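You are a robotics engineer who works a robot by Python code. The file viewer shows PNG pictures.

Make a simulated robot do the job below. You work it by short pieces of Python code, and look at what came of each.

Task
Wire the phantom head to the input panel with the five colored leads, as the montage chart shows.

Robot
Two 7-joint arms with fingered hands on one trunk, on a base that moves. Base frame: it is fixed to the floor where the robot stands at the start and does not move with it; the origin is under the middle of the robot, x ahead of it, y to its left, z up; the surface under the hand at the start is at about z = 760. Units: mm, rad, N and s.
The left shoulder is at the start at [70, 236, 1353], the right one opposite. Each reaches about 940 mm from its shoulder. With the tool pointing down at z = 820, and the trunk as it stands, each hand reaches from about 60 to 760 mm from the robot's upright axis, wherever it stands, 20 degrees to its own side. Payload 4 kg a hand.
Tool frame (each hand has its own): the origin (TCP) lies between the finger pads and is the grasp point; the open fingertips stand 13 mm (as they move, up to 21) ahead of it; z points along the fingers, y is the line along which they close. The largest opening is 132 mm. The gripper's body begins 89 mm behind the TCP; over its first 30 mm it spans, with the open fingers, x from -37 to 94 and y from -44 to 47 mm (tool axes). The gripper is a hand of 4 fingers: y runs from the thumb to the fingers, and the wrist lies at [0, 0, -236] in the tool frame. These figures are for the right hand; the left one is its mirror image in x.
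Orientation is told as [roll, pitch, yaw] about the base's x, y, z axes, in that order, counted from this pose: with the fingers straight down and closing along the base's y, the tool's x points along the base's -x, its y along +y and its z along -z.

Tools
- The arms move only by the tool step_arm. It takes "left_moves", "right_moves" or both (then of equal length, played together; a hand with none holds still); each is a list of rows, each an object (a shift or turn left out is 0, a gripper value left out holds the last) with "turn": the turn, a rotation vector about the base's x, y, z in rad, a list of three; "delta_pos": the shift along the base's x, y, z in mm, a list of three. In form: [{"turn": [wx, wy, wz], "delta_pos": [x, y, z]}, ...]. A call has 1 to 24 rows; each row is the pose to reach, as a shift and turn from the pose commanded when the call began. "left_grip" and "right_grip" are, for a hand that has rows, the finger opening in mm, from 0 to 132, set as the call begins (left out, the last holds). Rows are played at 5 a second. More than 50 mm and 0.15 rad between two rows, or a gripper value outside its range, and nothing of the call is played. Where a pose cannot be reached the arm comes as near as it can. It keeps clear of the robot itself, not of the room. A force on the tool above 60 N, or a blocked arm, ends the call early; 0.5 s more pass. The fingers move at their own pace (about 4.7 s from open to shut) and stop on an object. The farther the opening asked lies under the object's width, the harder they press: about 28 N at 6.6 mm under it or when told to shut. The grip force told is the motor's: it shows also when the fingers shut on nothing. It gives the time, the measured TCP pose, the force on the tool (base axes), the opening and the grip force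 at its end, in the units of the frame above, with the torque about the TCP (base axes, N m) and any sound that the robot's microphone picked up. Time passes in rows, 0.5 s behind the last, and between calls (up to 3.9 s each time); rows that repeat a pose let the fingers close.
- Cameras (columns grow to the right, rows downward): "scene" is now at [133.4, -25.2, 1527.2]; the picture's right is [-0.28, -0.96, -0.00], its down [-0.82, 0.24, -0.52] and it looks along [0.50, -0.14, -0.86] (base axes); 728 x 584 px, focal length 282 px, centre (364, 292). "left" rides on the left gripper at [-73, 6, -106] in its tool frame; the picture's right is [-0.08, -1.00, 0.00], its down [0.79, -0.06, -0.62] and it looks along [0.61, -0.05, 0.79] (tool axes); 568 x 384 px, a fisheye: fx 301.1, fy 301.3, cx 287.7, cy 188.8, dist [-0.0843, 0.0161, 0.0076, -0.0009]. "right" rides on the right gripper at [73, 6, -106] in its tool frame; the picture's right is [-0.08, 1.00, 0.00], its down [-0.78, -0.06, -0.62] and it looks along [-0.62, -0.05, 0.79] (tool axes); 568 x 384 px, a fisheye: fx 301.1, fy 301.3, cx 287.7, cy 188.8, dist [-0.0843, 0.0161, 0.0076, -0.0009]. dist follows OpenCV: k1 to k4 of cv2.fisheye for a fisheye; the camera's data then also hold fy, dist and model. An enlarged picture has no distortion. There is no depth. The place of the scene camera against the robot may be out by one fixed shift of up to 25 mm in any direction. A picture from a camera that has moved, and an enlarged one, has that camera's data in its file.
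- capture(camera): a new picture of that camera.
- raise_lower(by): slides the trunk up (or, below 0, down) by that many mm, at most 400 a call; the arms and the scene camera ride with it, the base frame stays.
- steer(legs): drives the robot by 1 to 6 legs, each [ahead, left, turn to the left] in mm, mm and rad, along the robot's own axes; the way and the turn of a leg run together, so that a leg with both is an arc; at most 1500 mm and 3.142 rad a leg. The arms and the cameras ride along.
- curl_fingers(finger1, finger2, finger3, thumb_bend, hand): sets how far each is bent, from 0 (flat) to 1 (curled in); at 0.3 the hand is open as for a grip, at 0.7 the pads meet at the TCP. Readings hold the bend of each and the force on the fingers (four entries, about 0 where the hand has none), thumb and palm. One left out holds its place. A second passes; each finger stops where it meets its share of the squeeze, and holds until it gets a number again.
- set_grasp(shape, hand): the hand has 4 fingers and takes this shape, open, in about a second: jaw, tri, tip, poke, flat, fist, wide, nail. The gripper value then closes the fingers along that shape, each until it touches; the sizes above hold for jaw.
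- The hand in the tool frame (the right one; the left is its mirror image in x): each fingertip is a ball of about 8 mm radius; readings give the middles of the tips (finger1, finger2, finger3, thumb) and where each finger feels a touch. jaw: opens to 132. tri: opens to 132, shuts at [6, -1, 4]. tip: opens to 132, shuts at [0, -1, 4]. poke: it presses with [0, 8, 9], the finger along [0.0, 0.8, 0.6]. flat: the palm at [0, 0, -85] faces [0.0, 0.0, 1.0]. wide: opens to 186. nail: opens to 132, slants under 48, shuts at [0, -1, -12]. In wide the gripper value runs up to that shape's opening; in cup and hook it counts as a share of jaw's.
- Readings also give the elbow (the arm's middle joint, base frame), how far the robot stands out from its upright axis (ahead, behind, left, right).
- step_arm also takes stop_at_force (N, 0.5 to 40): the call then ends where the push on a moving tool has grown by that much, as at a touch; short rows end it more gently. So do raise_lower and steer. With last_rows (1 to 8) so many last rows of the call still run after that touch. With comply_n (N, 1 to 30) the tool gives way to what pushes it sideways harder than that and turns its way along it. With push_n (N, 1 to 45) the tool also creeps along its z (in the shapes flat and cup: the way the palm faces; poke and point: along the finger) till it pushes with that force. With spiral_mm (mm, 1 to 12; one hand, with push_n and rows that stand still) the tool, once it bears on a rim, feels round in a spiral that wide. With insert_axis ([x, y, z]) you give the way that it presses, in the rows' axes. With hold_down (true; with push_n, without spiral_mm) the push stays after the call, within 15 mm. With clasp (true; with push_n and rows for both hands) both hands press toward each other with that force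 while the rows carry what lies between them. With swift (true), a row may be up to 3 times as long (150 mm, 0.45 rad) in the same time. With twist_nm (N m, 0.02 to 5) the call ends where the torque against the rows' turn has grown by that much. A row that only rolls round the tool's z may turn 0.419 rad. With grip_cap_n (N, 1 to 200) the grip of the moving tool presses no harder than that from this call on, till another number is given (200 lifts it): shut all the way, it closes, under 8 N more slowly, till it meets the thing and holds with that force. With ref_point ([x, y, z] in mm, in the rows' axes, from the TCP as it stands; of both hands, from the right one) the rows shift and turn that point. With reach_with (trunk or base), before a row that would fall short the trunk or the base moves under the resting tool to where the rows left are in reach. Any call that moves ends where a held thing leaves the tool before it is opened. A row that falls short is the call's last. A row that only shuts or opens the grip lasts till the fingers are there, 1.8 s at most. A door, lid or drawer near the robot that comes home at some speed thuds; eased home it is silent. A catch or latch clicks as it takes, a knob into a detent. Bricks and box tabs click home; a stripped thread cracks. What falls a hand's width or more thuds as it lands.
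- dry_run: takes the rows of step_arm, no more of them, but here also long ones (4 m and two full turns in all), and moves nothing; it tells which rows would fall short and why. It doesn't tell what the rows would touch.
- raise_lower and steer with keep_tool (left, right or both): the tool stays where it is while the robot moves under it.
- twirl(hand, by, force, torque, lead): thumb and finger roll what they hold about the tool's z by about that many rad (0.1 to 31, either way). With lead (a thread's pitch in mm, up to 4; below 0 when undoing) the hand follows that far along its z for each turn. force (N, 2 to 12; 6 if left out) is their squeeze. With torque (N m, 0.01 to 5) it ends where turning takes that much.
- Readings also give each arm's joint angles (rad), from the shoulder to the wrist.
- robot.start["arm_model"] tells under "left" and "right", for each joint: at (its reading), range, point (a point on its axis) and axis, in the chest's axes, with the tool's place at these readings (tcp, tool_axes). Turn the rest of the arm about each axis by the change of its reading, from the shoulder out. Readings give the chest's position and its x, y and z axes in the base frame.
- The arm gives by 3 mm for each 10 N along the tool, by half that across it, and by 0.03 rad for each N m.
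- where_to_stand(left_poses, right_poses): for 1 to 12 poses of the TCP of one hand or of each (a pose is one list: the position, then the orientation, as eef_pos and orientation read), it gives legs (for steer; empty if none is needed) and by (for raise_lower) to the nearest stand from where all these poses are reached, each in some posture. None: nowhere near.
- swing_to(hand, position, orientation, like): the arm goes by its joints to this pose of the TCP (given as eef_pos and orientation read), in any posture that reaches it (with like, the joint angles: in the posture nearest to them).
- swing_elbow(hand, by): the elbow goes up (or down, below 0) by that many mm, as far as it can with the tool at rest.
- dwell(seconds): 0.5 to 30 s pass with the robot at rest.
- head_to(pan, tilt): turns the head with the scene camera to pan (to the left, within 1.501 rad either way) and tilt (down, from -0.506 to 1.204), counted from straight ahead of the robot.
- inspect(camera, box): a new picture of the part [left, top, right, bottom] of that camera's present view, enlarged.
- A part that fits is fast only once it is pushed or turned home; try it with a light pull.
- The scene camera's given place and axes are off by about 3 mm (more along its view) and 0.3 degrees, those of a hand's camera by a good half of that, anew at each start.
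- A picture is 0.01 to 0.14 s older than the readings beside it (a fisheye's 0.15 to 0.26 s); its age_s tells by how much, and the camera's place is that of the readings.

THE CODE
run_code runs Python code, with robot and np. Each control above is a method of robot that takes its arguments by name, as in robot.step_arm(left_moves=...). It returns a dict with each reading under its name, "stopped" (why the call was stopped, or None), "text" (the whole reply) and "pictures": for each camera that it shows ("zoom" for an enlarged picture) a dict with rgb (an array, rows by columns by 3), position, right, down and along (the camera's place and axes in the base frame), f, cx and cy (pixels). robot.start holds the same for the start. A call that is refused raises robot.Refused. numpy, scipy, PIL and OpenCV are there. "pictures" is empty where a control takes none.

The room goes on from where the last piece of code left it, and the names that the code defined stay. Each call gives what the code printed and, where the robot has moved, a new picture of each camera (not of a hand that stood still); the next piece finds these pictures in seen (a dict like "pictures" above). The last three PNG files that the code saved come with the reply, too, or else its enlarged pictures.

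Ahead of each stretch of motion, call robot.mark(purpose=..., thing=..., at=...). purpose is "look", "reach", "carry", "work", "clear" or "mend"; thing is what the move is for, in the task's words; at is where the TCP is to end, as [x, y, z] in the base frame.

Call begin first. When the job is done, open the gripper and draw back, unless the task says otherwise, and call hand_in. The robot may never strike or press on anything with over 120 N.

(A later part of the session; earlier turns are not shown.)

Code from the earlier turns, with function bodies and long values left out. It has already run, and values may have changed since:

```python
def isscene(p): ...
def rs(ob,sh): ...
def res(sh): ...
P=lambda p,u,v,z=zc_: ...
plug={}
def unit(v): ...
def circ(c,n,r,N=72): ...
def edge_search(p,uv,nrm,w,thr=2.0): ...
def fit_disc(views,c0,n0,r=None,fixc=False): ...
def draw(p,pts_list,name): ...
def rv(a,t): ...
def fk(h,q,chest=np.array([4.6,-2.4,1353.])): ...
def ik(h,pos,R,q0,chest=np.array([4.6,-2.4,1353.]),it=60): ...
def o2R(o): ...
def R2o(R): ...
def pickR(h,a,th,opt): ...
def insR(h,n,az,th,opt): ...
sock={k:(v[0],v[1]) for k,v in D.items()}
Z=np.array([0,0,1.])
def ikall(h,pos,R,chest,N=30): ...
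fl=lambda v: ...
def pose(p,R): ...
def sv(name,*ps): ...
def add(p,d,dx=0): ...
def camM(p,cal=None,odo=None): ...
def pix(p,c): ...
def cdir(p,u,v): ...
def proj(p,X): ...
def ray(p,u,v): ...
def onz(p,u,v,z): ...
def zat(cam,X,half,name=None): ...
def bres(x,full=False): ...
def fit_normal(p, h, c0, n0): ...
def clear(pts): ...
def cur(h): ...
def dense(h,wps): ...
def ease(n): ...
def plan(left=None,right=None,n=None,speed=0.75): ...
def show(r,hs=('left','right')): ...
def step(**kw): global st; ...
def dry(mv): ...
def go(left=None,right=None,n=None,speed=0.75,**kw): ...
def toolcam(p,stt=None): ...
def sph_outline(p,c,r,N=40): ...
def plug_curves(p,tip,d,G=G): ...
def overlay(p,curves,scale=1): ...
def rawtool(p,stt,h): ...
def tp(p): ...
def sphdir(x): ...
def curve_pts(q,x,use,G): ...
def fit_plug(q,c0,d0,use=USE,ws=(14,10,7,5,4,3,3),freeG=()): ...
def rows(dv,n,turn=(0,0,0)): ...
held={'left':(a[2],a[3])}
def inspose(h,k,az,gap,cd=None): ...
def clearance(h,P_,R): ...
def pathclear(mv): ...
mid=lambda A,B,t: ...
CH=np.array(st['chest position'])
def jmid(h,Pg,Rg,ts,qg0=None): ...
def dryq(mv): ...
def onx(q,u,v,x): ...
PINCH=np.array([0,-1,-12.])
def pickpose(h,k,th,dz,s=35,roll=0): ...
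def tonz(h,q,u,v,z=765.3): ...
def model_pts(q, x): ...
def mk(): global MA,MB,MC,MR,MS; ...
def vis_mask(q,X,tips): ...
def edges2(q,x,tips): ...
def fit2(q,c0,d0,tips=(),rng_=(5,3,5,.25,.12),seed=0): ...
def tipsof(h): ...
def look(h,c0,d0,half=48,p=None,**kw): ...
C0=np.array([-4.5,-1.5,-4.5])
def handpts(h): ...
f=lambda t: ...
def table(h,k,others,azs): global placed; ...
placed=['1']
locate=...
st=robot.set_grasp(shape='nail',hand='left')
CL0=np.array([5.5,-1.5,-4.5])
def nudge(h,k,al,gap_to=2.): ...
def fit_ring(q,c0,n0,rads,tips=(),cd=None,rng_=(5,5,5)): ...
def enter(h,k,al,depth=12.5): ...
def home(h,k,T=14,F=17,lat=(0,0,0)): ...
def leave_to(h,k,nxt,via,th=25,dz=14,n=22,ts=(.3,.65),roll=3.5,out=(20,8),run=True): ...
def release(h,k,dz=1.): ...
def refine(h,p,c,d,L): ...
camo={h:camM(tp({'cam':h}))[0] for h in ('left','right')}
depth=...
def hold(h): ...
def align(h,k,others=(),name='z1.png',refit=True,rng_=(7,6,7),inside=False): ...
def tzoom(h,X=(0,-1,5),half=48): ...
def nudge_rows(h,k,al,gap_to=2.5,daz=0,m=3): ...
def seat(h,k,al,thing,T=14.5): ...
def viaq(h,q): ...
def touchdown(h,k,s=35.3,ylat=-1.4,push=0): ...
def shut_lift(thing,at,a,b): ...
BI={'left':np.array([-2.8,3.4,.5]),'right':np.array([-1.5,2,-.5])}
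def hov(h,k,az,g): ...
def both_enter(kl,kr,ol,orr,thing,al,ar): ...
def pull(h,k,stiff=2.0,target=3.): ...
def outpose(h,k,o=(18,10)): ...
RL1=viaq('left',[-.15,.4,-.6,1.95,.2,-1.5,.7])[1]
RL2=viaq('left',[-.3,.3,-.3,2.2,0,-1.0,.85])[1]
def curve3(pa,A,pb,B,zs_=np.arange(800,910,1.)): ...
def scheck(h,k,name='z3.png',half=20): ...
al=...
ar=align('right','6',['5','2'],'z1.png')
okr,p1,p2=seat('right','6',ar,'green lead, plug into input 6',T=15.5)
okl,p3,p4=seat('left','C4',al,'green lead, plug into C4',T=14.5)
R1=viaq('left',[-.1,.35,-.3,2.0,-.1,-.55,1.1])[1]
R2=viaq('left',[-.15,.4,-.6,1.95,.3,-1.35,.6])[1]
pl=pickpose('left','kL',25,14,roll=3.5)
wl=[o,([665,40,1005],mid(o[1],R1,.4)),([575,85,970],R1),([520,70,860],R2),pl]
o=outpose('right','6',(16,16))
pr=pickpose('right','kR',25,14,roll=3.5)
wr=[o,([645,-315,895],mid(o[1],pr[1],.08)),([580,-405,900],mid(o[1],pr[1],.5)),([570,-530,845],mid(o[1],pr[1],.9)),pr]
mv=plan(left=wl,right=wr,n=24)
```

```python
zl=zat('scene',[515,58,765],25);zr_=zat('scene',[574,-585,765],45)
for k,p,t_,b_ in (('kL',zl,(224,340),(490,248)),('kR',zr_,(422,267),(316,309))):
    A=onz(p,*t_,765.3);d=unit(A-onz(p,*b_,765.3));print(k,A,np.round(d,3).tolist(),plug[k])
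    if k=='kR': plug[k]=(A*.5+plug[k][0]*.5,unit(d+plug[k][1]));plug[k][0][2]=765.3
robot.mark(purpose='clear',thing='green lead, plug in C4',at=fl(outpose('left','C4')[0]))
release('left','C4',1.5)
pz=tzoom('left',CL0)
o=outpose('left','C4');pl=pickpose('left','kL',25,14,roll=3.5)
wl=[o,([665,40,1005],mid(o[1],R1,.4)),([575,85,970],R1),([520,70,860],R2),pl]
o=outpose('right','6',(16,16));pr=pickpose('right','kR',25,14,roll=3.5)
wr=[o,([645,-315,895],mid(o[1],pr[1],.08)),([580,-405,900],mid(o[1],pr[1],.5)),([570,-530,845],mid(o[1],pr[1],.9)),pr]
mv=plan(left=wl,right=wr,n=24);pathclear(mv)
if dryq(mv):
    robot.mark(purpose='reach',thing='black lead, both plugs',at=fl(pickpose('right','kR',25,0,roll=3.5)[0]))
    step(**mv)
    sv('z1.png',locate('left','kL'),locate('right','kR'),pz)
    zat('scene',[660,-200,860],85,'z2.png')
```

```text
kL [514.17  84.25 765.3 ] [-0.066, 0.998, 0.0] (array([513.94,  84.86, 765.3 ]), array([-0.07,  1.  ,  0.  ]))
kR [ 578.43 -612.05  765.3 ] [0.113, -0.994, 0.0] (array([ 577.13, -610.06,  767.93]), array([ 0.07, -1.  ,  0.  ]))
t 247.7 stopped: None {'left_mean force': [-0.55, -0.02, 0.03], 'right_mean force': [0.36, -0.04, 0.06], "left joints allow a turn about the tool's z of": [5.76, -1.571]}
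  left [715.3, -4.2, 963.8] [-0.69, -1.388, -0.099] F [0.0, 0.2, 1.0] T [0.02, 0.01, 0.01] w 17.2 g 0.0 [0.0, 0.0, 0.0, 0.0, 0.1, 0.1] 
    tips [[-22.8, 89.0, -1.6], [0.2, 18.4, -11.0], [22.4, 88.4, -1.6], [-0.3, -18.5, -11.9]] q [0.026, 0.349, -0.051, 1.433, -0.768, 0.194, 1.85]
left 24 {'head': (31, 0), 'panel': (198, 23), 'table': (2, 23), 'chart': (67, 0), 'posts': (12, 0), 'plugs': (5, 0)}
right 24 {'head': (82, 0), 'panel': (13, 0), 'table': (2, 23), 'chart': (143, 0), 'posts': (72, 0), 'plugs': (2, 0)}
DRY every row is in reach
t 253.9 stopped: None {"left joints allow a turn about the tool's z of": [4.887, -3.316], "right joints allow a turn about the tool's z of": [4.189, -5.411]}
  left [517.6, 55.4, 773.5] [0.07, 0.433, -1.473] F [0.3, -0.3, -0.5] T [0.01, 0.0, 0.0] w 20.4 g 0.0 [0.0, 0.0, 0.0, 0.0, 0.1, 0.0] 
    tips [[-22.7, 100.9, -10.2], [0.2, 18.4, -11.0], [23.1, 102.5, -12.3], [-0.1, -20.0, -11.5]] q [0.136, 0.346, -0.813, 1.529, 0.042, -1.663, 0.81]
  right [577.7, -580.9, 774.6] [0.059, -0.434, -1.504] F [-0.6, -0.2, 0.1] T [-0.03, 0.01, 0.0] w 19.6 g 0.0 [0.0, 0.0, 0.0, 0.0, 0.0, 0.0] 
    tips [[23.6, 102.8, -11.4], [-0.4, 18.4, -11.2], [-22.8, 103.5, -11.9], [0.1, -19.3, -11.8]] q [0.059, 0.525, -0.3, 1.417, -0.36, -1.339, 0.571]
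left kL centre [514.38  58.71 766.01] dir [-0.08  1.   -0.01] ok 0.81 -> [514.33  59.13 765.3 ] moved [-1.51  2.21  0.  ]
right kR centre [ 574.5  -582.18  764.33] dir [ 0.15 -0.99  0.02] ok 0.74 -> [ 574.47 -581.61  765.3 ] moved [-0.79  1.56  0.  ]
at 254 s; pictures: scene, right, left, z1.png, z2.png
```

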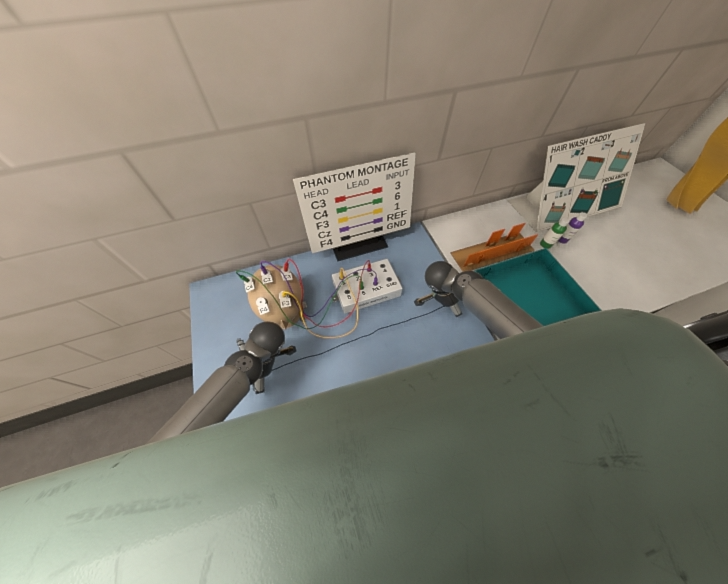

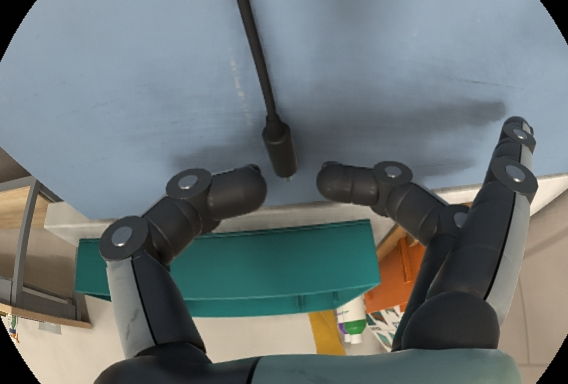

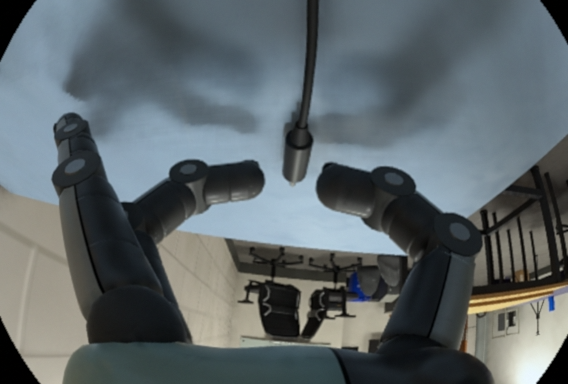

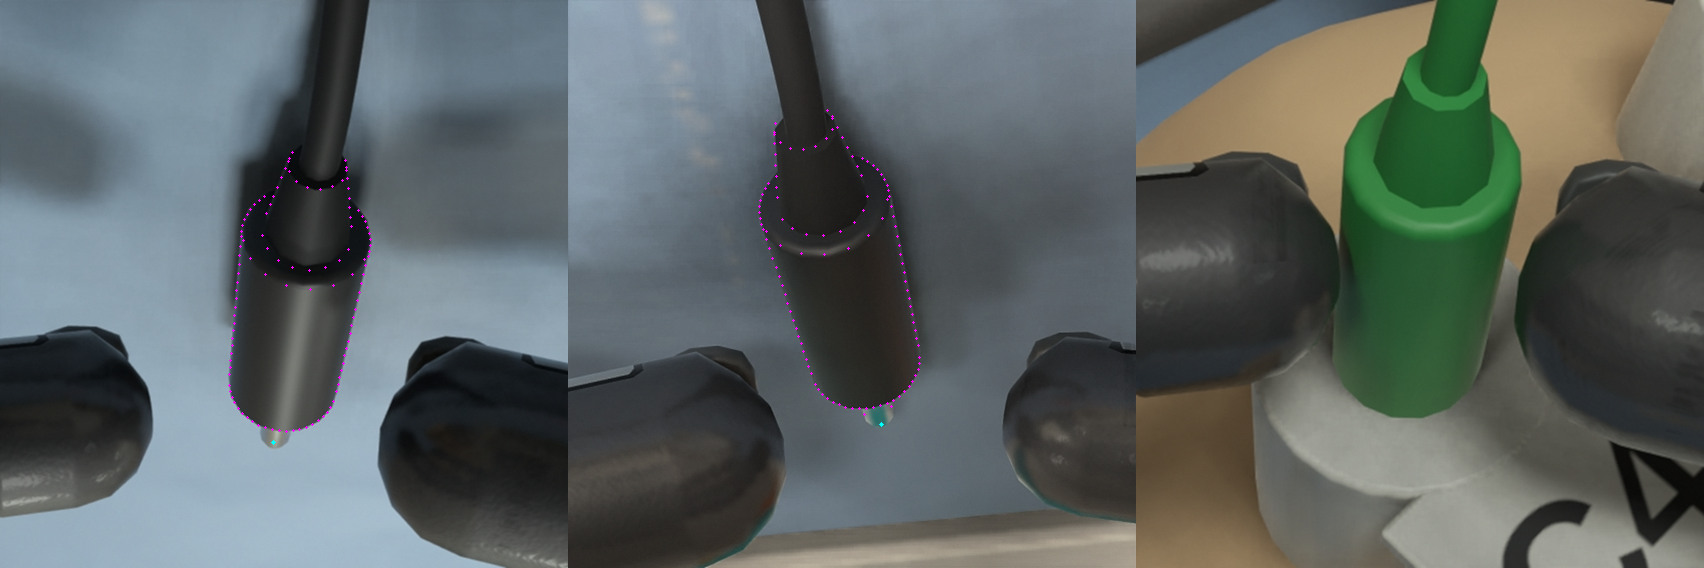

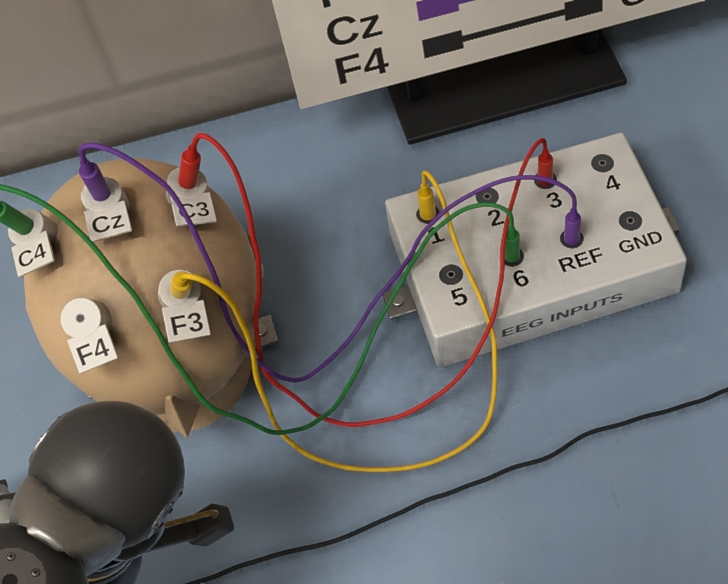

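```python
def touchdown2(h,k,s=35.3,ylat=-1.4):
    P_,R=cur(h);A,d=plug[k];c=R.T@(A-d*28-P_);p=tzoom(h,c,55)
    c1,d1,ok,im=fit2(tp(p),c,R.T@d,tipsof(h),(7,7,7,.1,.2));assert ok>.6,ok
    dw=unit(R@d1*[1,1,0]);off=R@(c1-[0,ylat,-12])-dw*(s-28);H=-off[2]-4.3;xy=off*[1,1,0]
    dd=unit(R@(d1*[1,0,1])*[1,1,0]);yaw=np.cross(dd,dw)[2];yaw=yaw if abs(yaw)>.02 else 0
    pv=R@PINCH;xy=xy+pv-rv(Z,yaw)@pv;print(h,'shift',xy,'down',H,'yaw',yaw)
    L=sorted(set([z for z in (H*.25,H*.5,H-5) if z<H-4.9]+list(np.arange(H-2.5,H+5,1.1))))
    step(**{h+'_moves':[{'delta_pos':fl(xy*min(1,(i+1)/2)-Z*z),'turn':[0,0,float(yaw*min(1,(i+1)/2))]} for i,z in enumerate(L)]},stop_at_force=3.5)
    R=cur(h)[1];d0=R.T@dw;dn=unit(Z-d0*d0[2]);r=look(h,PINCH+d0*(s-28)+dn*4.5,d0,half=60,rng_=(6,5,6,.15,.3))
    depth[h]=np.linalg.norm(r[2]-camo[h])+.4;return r
print(depth)
robot.mark(purpose='reach',thing='black lead, left plug',at=fl(pickpose('left','kL',25,0,roll=3.5)[0]))
a=touchdown2('left','kL',s=34.7)
robot.mark(purpose='reach',thing='black lead, right plug',at=fl(pickpose('right','kR',25,0,roll=3.5)[0]))
b=touchdown2('right','kR')
print(depth)
sv('z1.png',a[1],b[1])
```

```text
{'left': np.float64(126.83357659778149), 'right': np.float64(126.95413536775773)}
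left shift [-0.94  1.82  0.  ] down 13.98179664228973 yaw 0
t 256.1 stopped: stopped in row 9 (left hand): the force on the tool changed by as much as was asked; the commanded pose now lies on the row's line, as far along as the tool got {"left joints allow a turn about the tool's z of": [5.061, -3.491], 'stopped in row 9 (left hand)': "the force on the tool changed by as much as was asked; the commanded pose now lies on the row's line, as far along as the tool got"}
  left [517.1, 56.2, 760.9] [0.07, 0.433, -1.473] F [0.1, 0.1, 0.5] T [-0.03, 0.01, -0.02] w 20.1 g 0.0 [0.0, 0.1, 0.1, 0.1, 0.1, 0.0] 
    tips [[-23.1, 102.0, -12.6], [0.2, 18.4, -11.0], [23.1, 102.5, -12.3], [0.4, -19.1, -12.3]] q [0.14, 0.339, -0.824, 1.485, 0.045, -1.627, 0.817]
left plug c [ 4.37 -2.08 -4.96] d [0.904, -0.013, 0.428] theta 25.3 s 35.0 h 4.5 ok 0.78
right shift [-1.89  0.38  0.  ] down 16.599620707028336 yaw 0.05585588060083377
t 258.3 stopped: stopped in row 8 (right hand): the force on the tool changed by as much as was asked; the commanded pose now lies on the row's line, as far along as the tool got {'left_touch': [[-25.7, 100.4, -4.6], None, None, None], 'right_touch': [[25.8, 101.9, -6.0], None, None, [6.1, -18.7, -3.3]], "right joints allow a turn about the tool's z of": [3.84, -5.411], 'stopped in row 8 (right hand)': "the force on the tool changed by as much as was asked; the commanded pose now lies on the row's line, as far along as the tool got"}
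  right [575.2, -581.1, 760.5] [0.06, -0.431, -1.453] F [-0.6, 0.0, 0.3] T [0.04, -0.04, 0.01] w 19.3 g 0.0 [0.5, 0.0, 0.1, 0.0, 0.6, 0.1] 
    tips [[23.6, 102.8, -11.4], [-0.4, 18.4, -11.2], [-22.8, 103.5, -11.9], [0.1, -19.3, -11.8]] q [0.066, 0.545, -0.356, 1.381, -0.342, -1.272, 0.555]
right plug c [-4.13 -1.84 -3.9 ] d [-0.915, 0.002, 0.404] theta 23.8 s 35.1 h 5.7 ok 0.77
{'left': np.float64(127.73812995448328), 'right': np.float64(126.79595156425253)}
at 258 s; pictures: scene, right, left, z1.png
```

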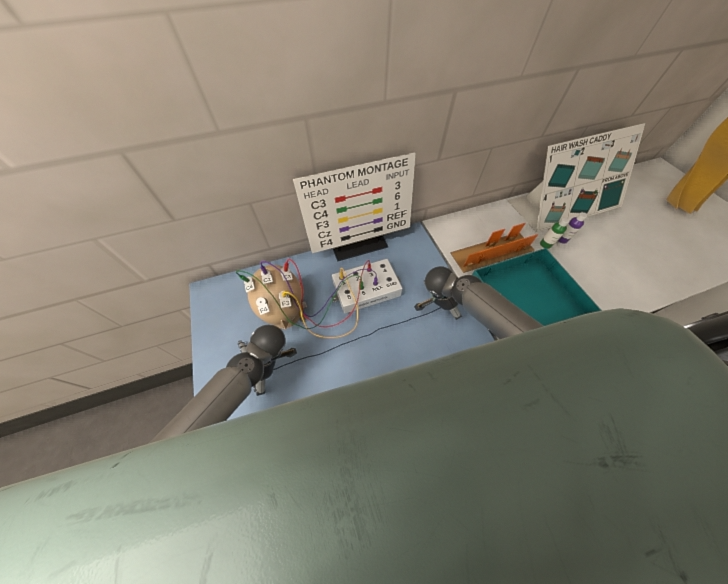

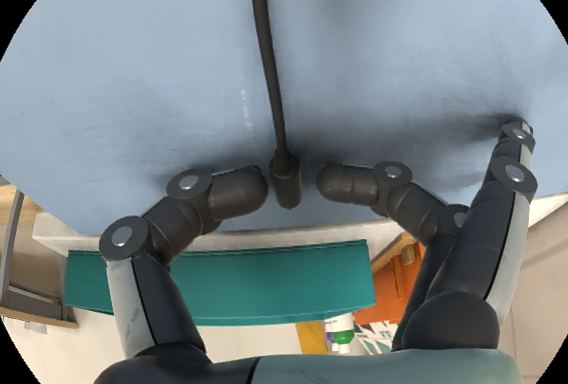

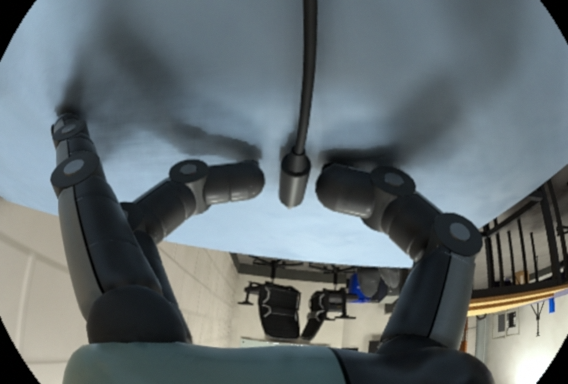

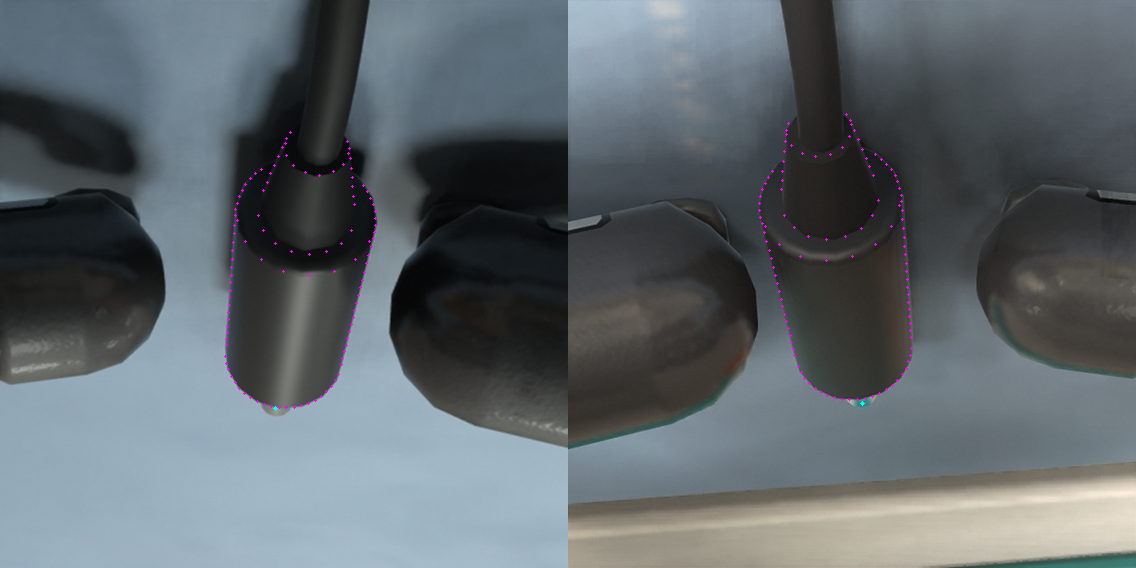

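```python
shut_lift('black lead', sock['GND'][0]+[0,0,16], a, b)
```

```text
t 260.0 stopped: None {'left_touch': [[-25.7, 97.8, -2.9], [1.7, 4.8, -6.9], None, [2.3, -7.4, -5.8]], 'right_touch': [[25.9, 99.8, -4.0], [-3.3, 3.5, -5.8], None, [-3.5, -7.5, -5.9]], "left joints allow a turn about the tool's z of": [5.061, -3.491], "right joints allow a turn about the tool's z of": [3.84, -5.411]}
  left [518.8, 56.9, 760.7] [0.087, 0.429, -1.467] F [2.4, -0.2, 3.1] T [-0.07, -0.41, -0.03] w 5.8 g 14.0 [3.8, 10.3, 0.0, 0.0, 10.4, 0.1] 
    tips [[-23.3, 98.0, -8.2], [0.3, 10.2, -10.9], [23.2, 87.7, -1.8], [0.9, -12.7, -13.0]] q [0.141, 0.346, -0.831, 1.489, 0.049, -1.614, 0.824]
  right [576.6, -579.5, 759.9] [0.069, -0.429, -1.456] F [1.6, -0.1, 3.2] T [0.14, -0.34, 0.02] w 5.9 g 13.5 [3.4, 10.7, 0.0, 0.1, 10.8, 0.0] 
    tips [[23.2, 99.8, -9.5], [0.5, 9.6, -11.6], [-23.6, 89.2, -0.9], [0.2, -13.8, -12.8]] q [0.063, 0.548, -0.358, 1.386, -0.337, -1.264, 0.557]
t 261.3 stopped: None {'left_touch': [None, [0.8, 4.0, -8.5], None, [0.8, -6.9, -8.1]], 'right_touch': [None, [-0.7, 4.4, -8.1], None, [-1.2, -6.8, -8.0]], "left joints allow a turn about the tool's z of": [4.887, -3.142], "right joints allow a turn about the tool's z of": [4.189, -5.411]}
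  left [515.9, 50.4, 787.6] [0.07, 0.436, -1.475] F [0.3, -0.3, 0.2] T [-0.03, 0.0, 0.03] w 5.8 g 6.3 [0.0, 4.9, 0.1, 0.0, 5.0, 0.1] 
    tips [[-23.1, 86.9, -0.4], [0.3, 10.2, -10.9], [23.7, 76.4, 4.2], [-0.1, -14.1, -12.3]] q [0.134, 0.351, -0.813, 1.574, 0.045, -1.702, 0.808]
  right [574.1, -573.7, 786.2] [0.058, -0.432, -1.452] F [0.1, 0.4, 0.0] T [-0.01, 0.03, -0.02] w 5.8 g 6.1 [0.1, 5.2, 0.0, 0.1, 5.2, 0.0] 
    tips [[23.2, 88.4, -0.6], [0.5, 9.6, -11.6], [-23.2, 85.3, 0.7], [0.2, -13.8, -12.8]] q [0.033, 0.531, -0.286, 1.478, -0.387, -1.356, 0.55]
left plug c [ 3.9  -1.7  -5.36] d [0.915, -0.013, 0.404] theta 23.8 s 34.3 h 4.5 ok 0.71
   held [ 4.51 -1.77 -4.54] [0.918, -0.012, 0.396] tip shift [-0.65 -0.61 -0.8 ]
right plug c [-3.73 -1.2  -4.17] d [-0.918, -0.016, 0.397] theta 23.4 s 34.5 h 5.7 ok 0.78
   held [-4.28 -1.24 -3.48] [-0.92, -0.016, 0.392] tip shift [-0.17 -0.2   0.15]
at 261 s; pictures: scene, right, left, z1.png
```

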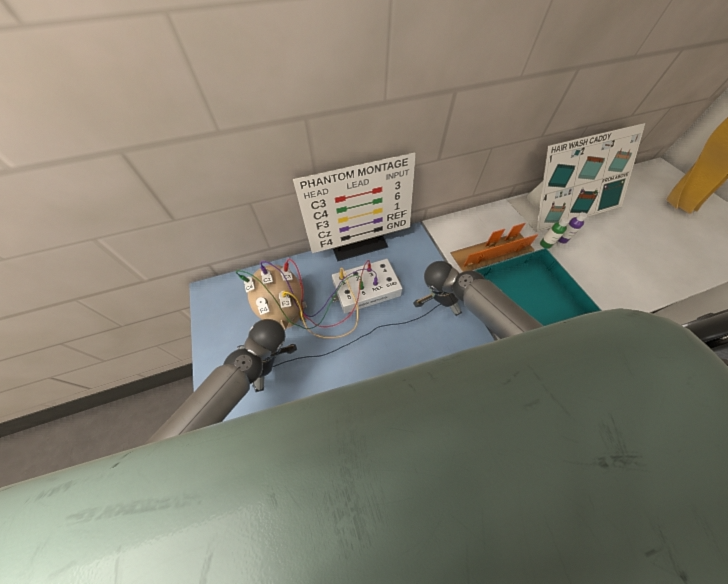

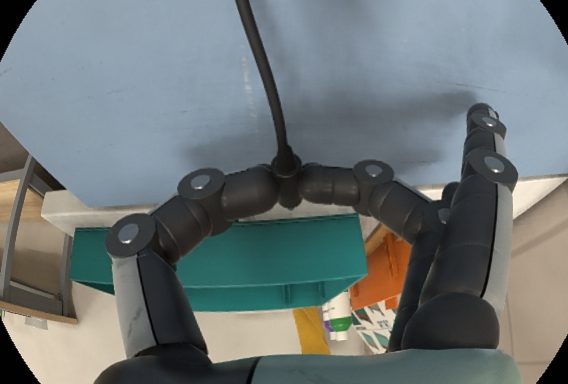

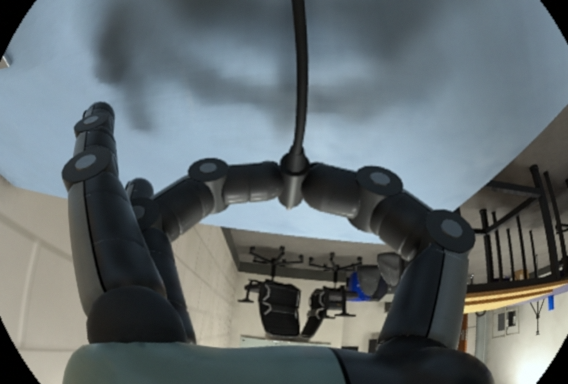

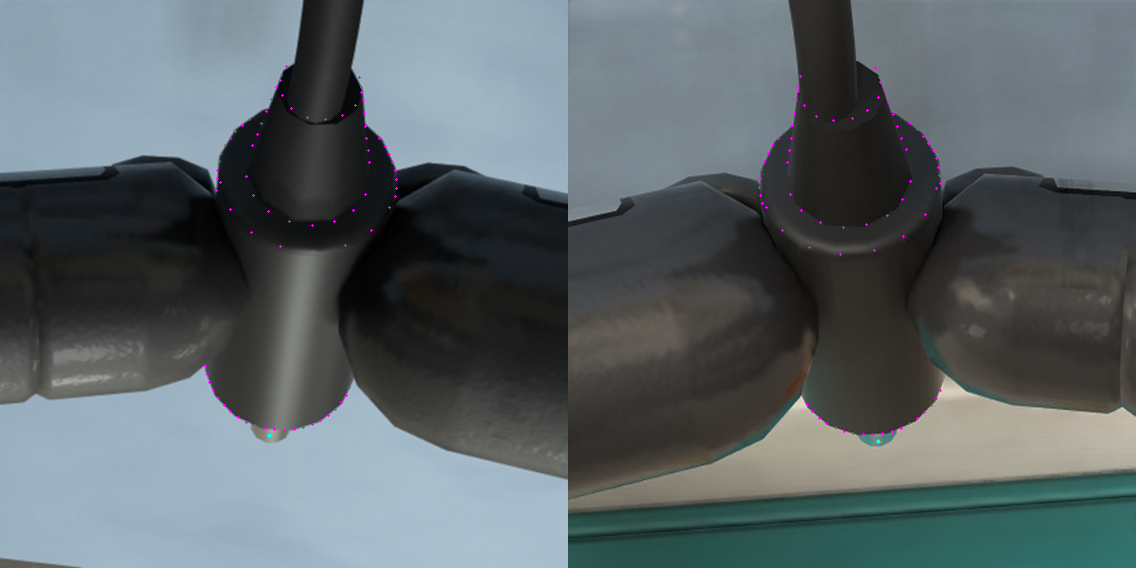

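```python
print(C0,CL0)
for az in (10,20,30,40,45,55,65):
    Pg,Rg=inspose('right','GND',az,-14.5)
    q,e,m,pts=ik('right',Pg,Rg,[-.1,.5,-.6,1.9,0,-.3,0],CH)
    print('R',az,{k:round(float(v),1) for k,v in clearance('right',Pg,Rg).items()},np.round(q,2),round(e,1),round(m,2),'z',np.round(Rg[:,2],2),'wrist',np.round(Pg-236*Rg[:,2]),'elbow',np.round(pts[3]))
for az in (20,5,-10,-25,-40,-55):
    Pg,Rg=inspose('left','F4',az,-14.5)
    q,e,m,pts=ik('left',Pg,Rg,[-.1,.5,-.6,1.9,0,-.3,0],CH)
    print('L',az,{k:round(float(v),1) for k,v in clearance('left',Pg,Rg).items()},np.round(q,2),round(e,1),round(m,2),'z',np.round(Rg[:,2],2),'wrist',np.round(Pg-236*Rg[:,2]),'elbow',np.round(pts[3]))
```

```text
[-4.5 -1.5 -4.5] [ 5.5 -1.5 -4.5]
R 10 {'head': 231.3, 'panel': 11.0, 'table': 38.6, 'chart': 117.1, 'posts': 257.4, 'plugs': 8.9} [-0.13  0.28 -0.15  1.36 -0.08 -0.01  1.8 ] 0.0 0.68 z [ 0.91  0.15 -0.39] wrist [ 487. -450.  919.] elbow [ 165. -475. 1079.]
R 20 {'head': 241.3, 'panel': 11.0, 'table': 38.6, 'chart': 103.2, 'posts': 267.2, 'plugs': 14.7} [-0.08  0.36 -0.13  1.29 -0.29  0.07  1.8 ] 0.0 0.76 z [ 0.87  0.31 -0.39] wrist [ 496. -486.  919.] elbow [ 181. -501. 1087.]
R 30 {'head': 252.1, 'panel': 11.0, 'table': 38.6, 'chart': 90.4, 'posts': 277.6, 'plugs': 20.4} [ 0.    0.45 -0.17  1.19 -0.46  0.18  1.78] 0.0 0.85 z [ 0.8   0.45 -0.39] wrist [ 512. -519.  919.] elbow [ 208. -528. 1100.]
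R 40 {'head': 258.9, 'panel': 11.0, 'table': 38.6, 'chart': 78.2, 'posts': 286.0, 'plugs': 26.1} [ 0.13  0.54 -0.29  1.04 -0.6   0.33  1.75] 0.0 0.86 z [ 0.71  0.59 -0.39] wrist [ 533. -549.  919.] elbow [ 246. -552. 1118.]
R 45 {'head': 261.6, 'panel': 11.0, 'table': 38.6, 'chart': 72.8, 'posts': 288.7, 'plugs': 28.9} [ 0.22  0.57 -0.39  0.95 -0.65  0.42  1.73] 0.0 0.81 z [ 0.65  0.65 -0.39] wrist [ 546. -563.  919.] elbow [ 270. -561. 1131.]
R 55 {'head': 267.3, 'panel': 11.0, 'table': 38.6, 'chart': 63.8, 'posts': 294.1, 'plugs': 31.9} [ 0.45  0.63 -0.76  0.73 -0.66  0.68  1.76] 0.0 0.7 z [ 0.53  0.75 -0.39] wrist [ 574. -587.  919.] elbow [ 326. -568. 1161.]
R 65 {'head': 273.1, 'panel': 9.5, 'table': 38.6, 'chart': 57.2, 'posts': 299.6, 'plugs': 34.2} [ 0.68  0.6  -1.35  0.54 -0.32  1.02  2.08] 0.0 0.51 z [ 0.39  0.83 -0.39] wrist [ 606. -605.  919.] elbow [ 374. -554. 1185.]
L 20 {'head': 29.7, 'panel': 207.7, 'table': 142.2, 'chart': 207.3, 'posts': 9.4, 'plugs': 6.5} [-0.2  -0.08 -0.64  1.51  0.97  0.17  1.89] 0.0 0.32 z [ 0.94  0.32 -0.07] wrist [ 418. -103.  975.] elbow [ 134.   41. 1071.]
L 5 {'head': 30.2, 'panel': 216.6, 'table': 143.2, 'chart': 208.1, 'posts': 9.4, 'plugs': 20.6} [-0.27  0.06 -0.57  1.6   0.68  0.22  1.83] 0.0 0.47 z [ 1.    0.09 -0.01] wrist [406. -49. 961.] elbow [ 110.   94. 1071.]
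L -10 {'head': 30.8, 'panel': 222.2, 'table': 137.7, 'chart': 185.5, 'posts': 9.4, 'plugs': 28.5} [-0.31  0.18 -0.44  1.65  0.32  0.28  1.75] 0.0 0.58 z [ 0.99 -0.17  0.03] wrist [409.  10. 952.] elbow [  99.  137. 1077.]
L -25 {'head': 31.5, 'panel': 231.5, 'table': 136.9, 'chart': 163.6, 'posts': 9.4, 'plugs': 36.9} [-0.29  0.29 -0.33  1.64 -0.03  0.33  1.69] 0.0 0.69 z [ 0.91 -0.42  0.04] wrist [427.  68. 951.] elbow [ 111.  179. 1083.]
L -40 {'head': 32.0, 'panel': 236.6, 'table': 141.0, 'chart': 143.3, 'posts': 8.3, 'plugs': 23.2} [-0.19  0.42 -0.3   1.58 -0.31  0.4   1.63] 0.0 0.82 z [ 0.77 -0.64  0.01] wrist [459. 118. 957.] elbow [ 146.  223. 1093.]
L -55 {'head': 32.0, 'panel': 242.4, 'table': 149.3, 'chart': 127.3, 'posts': 7.9, 'plugs': 6.9} [-0.03  0.56 -0.37  1.49 -0.52  0.48  1.58] 0.0 0.95 z [ 0.59 -0.81 -0.04] wrist [501. 156. 969.] elbow [ 198.  263. 1112.]
at 261 s; pictures: none, as the robot has not moved
```

```python
Pgr,Rgr=inspose('right','GND',35,7)
Pr,Rr=cur('right');Pl,Rl=cur('left')
wl=[([505,42,850],mid(Rl,RL1,.8)),([515,25,960],RL2)]
J=jmid('right',Pgr,Rgr,[.15,.5],[0.06,.5,-.23,1.1,-.53,.25,1.77])
wr=[([590,-540,825],J[0][1]),([630,-490,875],J[1][1])]
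mv=plan(left=wl,right=wr,n=18);pathclear(mv)
print([int(np.linalg.norm(Pl+l['delta_pos']-Pr-r['delta_pos'])) for l,r in zip(mv['left_moves'],mv['right_moves'])],np.linalg.norm(Pl-Pr))
print(np.round(J[1][1],2),np.round(mid(Rr,Rgr,.5),2))
if dryq(mv):
    robot.mark(purpose='carry',thing='black lead, plugs for F4 and input GND',at=fl(inspose('right','GND',35,-14.5)[0]))
    step(**mv); sv('z1.png',hold('left'),hold('right'))
```

```text
right goal q [ 0.03  0.56 -0.28  1.23 -0.46  0.23  1.88] 0.0 0.96 [ 216.89 -560.17 1117.82]
left 18 {'head': (51, 4), 'panel': (200, 0), 'table': (20, 0), 'chart': (232, 0), 'posts': (56, 8), 'plugs': (89, 0)}
right 18 {'head': (303, 9), 'panel': (70, 4), 'table': (16, 0), 'chart': (134, 17), 'posts': (308, 11), 'plugs': (130, 8)}
[624, 619, 612, 604, 595, 588, 581, 574, 568, 562, 556, 551, 547, 542, 539, 536, 535, 534] 626.8093888894774
[[ 0.3   0.78  0.55]
 [ 0.91 -0.41  0.08]
 [ 0.28  0.47 -0.83]] [[ 0.29  0.88  0.38]
 [ 0.89 -0.39  0.23]
 [ 0.35  0.27 -0.9 ]]
DRY every row is in reach
t 265.4 stopped: None {'left_touch': [None, [0.9, 4.8, -7.8], None, [0.7, -6.8, -8.2]], 'right_touch': [None, [-0.7, 3.9, -6.3], None, [-1.4, -7.0, -8.4]], "left joints allow a turn about the tool's z of": [4.014, -1.92], "right joints allow a turn about the tool's z of": [0.698, -5.061]}
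  left [515.8, 24.7, 958.7] [0.741, -0.438, -1.354] F [0.5, -0.5, -0.4] T [0.01, 0.01, -0.01] w 5.8 g 5.9 [0.1, 4.9, 0.0, 0.0, 4.9, 0.0] 
    tips [[-23.4, 78.8, 3.1], [0.3, 10.2, -10.9], [23.7, 76.4, 4.2], [-0.1, -14.1, -12.3]] q [-0.651, 0.274, -0.194, 2.323, 0.026, -0.796, 0.731]
  right [630.4, -491.2, 875.0] [0.515, 0.287, -1.89] F [0.1, 0.6, -0.4] T [-0.01, -0.01, -0.03] w 5.8 g 6.6 [0.1, 5.3, 0.0, 0.1, 5.1, 0.0] 
    tips [[23.4, 81.9, 3.6], [0.5, 9.6, -11.6], [-23.2, 85.3, 0.7], [0.2, -13.8, -12.8]] q [-0.087, 0.021, 0.475, 1.765, -0.82, -1.044, 0.78]
left plug c [ 4.43 -1.76 -4.6 ] d [0.923, -0.007, 0.384] theta 22.6 s 34.9 h 5.1 ok 0.71
   held [ 4.49 -1.77 -4.53] [0.924, -0.007, 0.383] tip shift [ 0.14  0.15 -0.36]
right plug c [-4.17 -1.25 -3.55] d [-0.922, -0.015, 0.386] theta 22.7 s 35.1 h 6.2 ok 0.79
   held [-4.25 -1.25 -3.45] [-0.922, -0.015, 0.386] tip shift [-0.05  0.01 -0.17]
at 265 s; pictures: scene, right, left, z1.png
```

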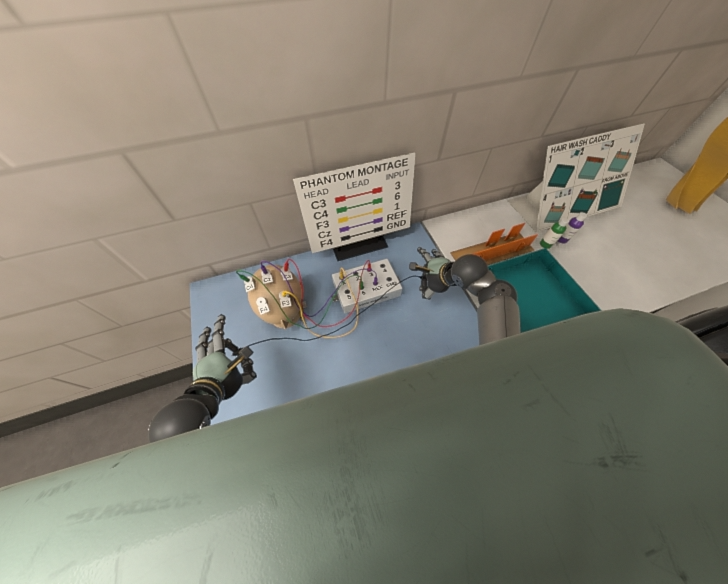

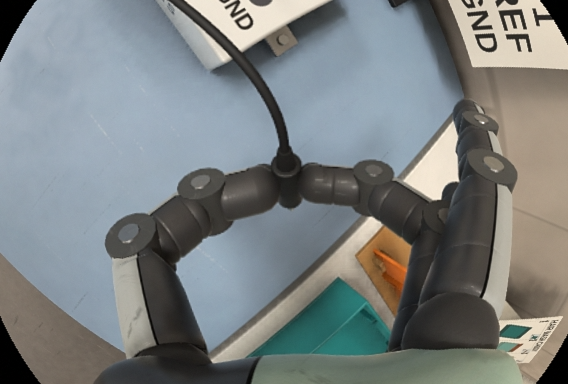

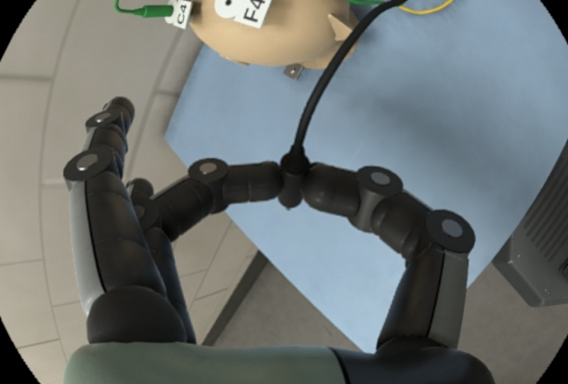

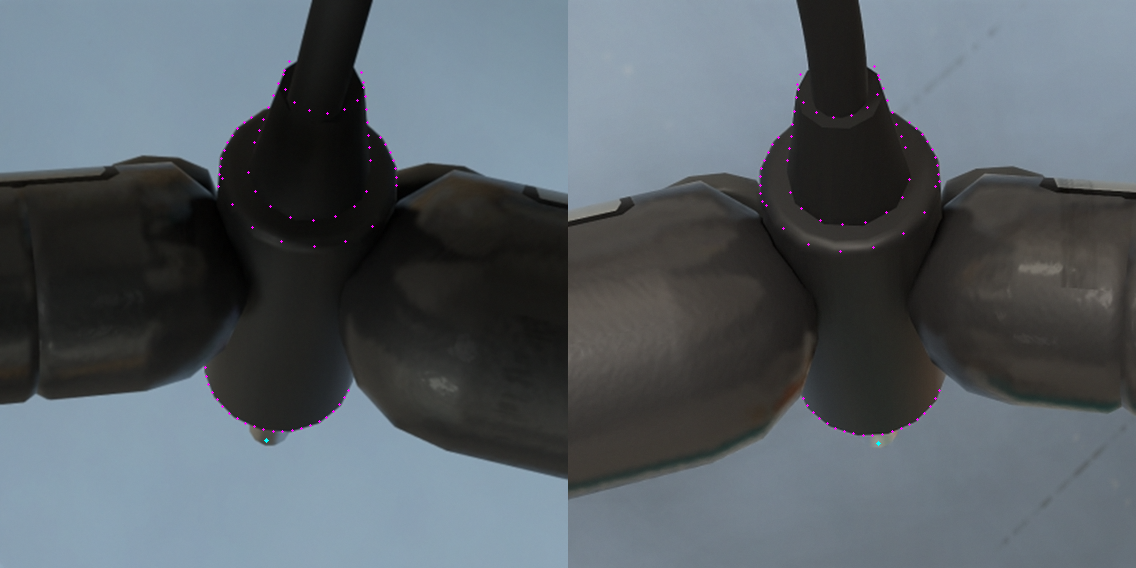

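```python
BI['right']=np.array([-2.,2.8,0.2]);BI['left']=np.array([-2.5,3.2,0.])
for h in ('left','right'):
    c,d=held[h];d2=unit(np.array([d[0],d[1],0.404 if h=='left' else .395])); held[h]=(c,d2)
Pgr,Rgr=hov('right','GND',35,8);Pgl,Rgl=hov('left','F4',-22,7)
Pr,Rr=cur('right');Pl,Rl=cur('left')
print(Pgl,Pgr)
wl=[([560,5,1000],mid(Rl,Rgl,.5)),([600,-14,1012],mid(Rl,Rgl,.92)),hov('left','F4',-22,20),hov('left','F4',-22,6)]
wr=[([675,-440,880],mid(Rr,Rgr,.75)),hov('right','GND',35,18),hov('right','GND',35,7)]
mv=plan(left=wl,right=wr,n=22);pathclear(mv)
if dryq(mv):
    robot.mark(purpose='carry',thing='black lead, plugs for F4 and input GND',at=fl(inspose('right','GND',35,-14.5)[0]))
    step(**mv); ar=align('right','GND',['4','2'],'z1.png'); al=align('left','F4',[],'z2.png'); scheck('left','F4')
```

```text
[630.13 -24.48 978.41] [ 698.5  -408.73  848.84]
left 22 {'head': (53, 21), 'panel': (248, 21), 'table': (155, 21), 'chart': (178, 21), 'posts': (29, 21), 'plugs': (45, 21)}
right 22 {'head': (252, 20), 'panel': (32, 21), 'table': (60, 21), 'chart': (86, 20), 'posts': (271, 19), 'plugs': (24, 21)}
DRY every row is in reach
t 270.2 stopped: None {'left_touch': [None, [0.9, 3.7, -7.7], None, [1.8, -6.9, -8.7]], 'right_touch': [None, [-1.7, 3.9, -7.2], None, [0.2, -7.3, -8.4]], "left joints allow a turn about the tool's z of": [5.236, -1.571], "right joints allow a turn about the tool's z of": [3.491, -6.109]}
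  left [630.2, -23.8, 976.2] [2.5, -1.534, -2.882] F [0.6, -0.5, 0.1] T [-0.01, -0.05, 0.0] w 5.8 g 5.9 [0.0, 5.0, 0.0, 0.0, 5.0, 0.0] 
    tips [[-23.4, 78.8, 3.1], [0.3, 10.2, -10.9], [23.7, 76.4, 4.2], [-0.1, -14.1, -12.3]] q [-0.394, 0.12, -0.106, 1.745, -0.241, 0.271, 1.562]
  right [698.9, -406.5, 846.8] [0.058, 1.164, -2.479] F [0.4, 0.7, -0.6] T [0.0, -0.03, 0.01] w 5.8 g 6.7 [0.0, 5.1, 0.1, 0.0, 5.1, 0.1] 
    tips [[23.4, 81.9, 3.6], [0.5, 9.6, -11.6], [-23.2, 85.3, 0.7], [0.2, -13.8, -12.8]] q [0.187, -0.047, 0.848, 1.087, -1.203, -0.471, 1.075]
right plug c [-3.9  -1.2  -3.94] d [-0.919, -0.014, 0.393] theta 23.1 s 34.8 h 5.9 ok 0.68
   held [-4.27 -1.22 -3.47] [-0.921, -0.015, 0.389] tip shift [-0.08  0.04 -0.14]
right GND lateral [ 0.3  -0.55  0.  ] gap 7.8 tilt [0.01, -0.001, 0.0] inliers 81 93 depths [158.8  159.35 159.24] socket seen at [-1.31  4.15 -1.61]
left plug c [ 4.65 -1.76 -4.32] d [0.922, -0.007, 0.386] theta 22.7 s 35.3 h 5.3 ok 0.75
   held [ 4.49 -1.75 -4.53] [0.922, -0.007, 0.388] tip shift [ 0.16 -0.01 -0.37]
left F4 lateral [-0.8  -1.11 -0.17] gap 2.7 tilt [-0.008, -0.015, -0.001] inliers 51 74 depths [155.33] socket seen at [-5.32  3.65  1.28]
(np.float64(369.1), np.float64(285.4))
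(np.float64(354.6), np.float64(281.3))
at 270 s; pictures: scene, right, left, z1.png, z2.png, z3.png
```

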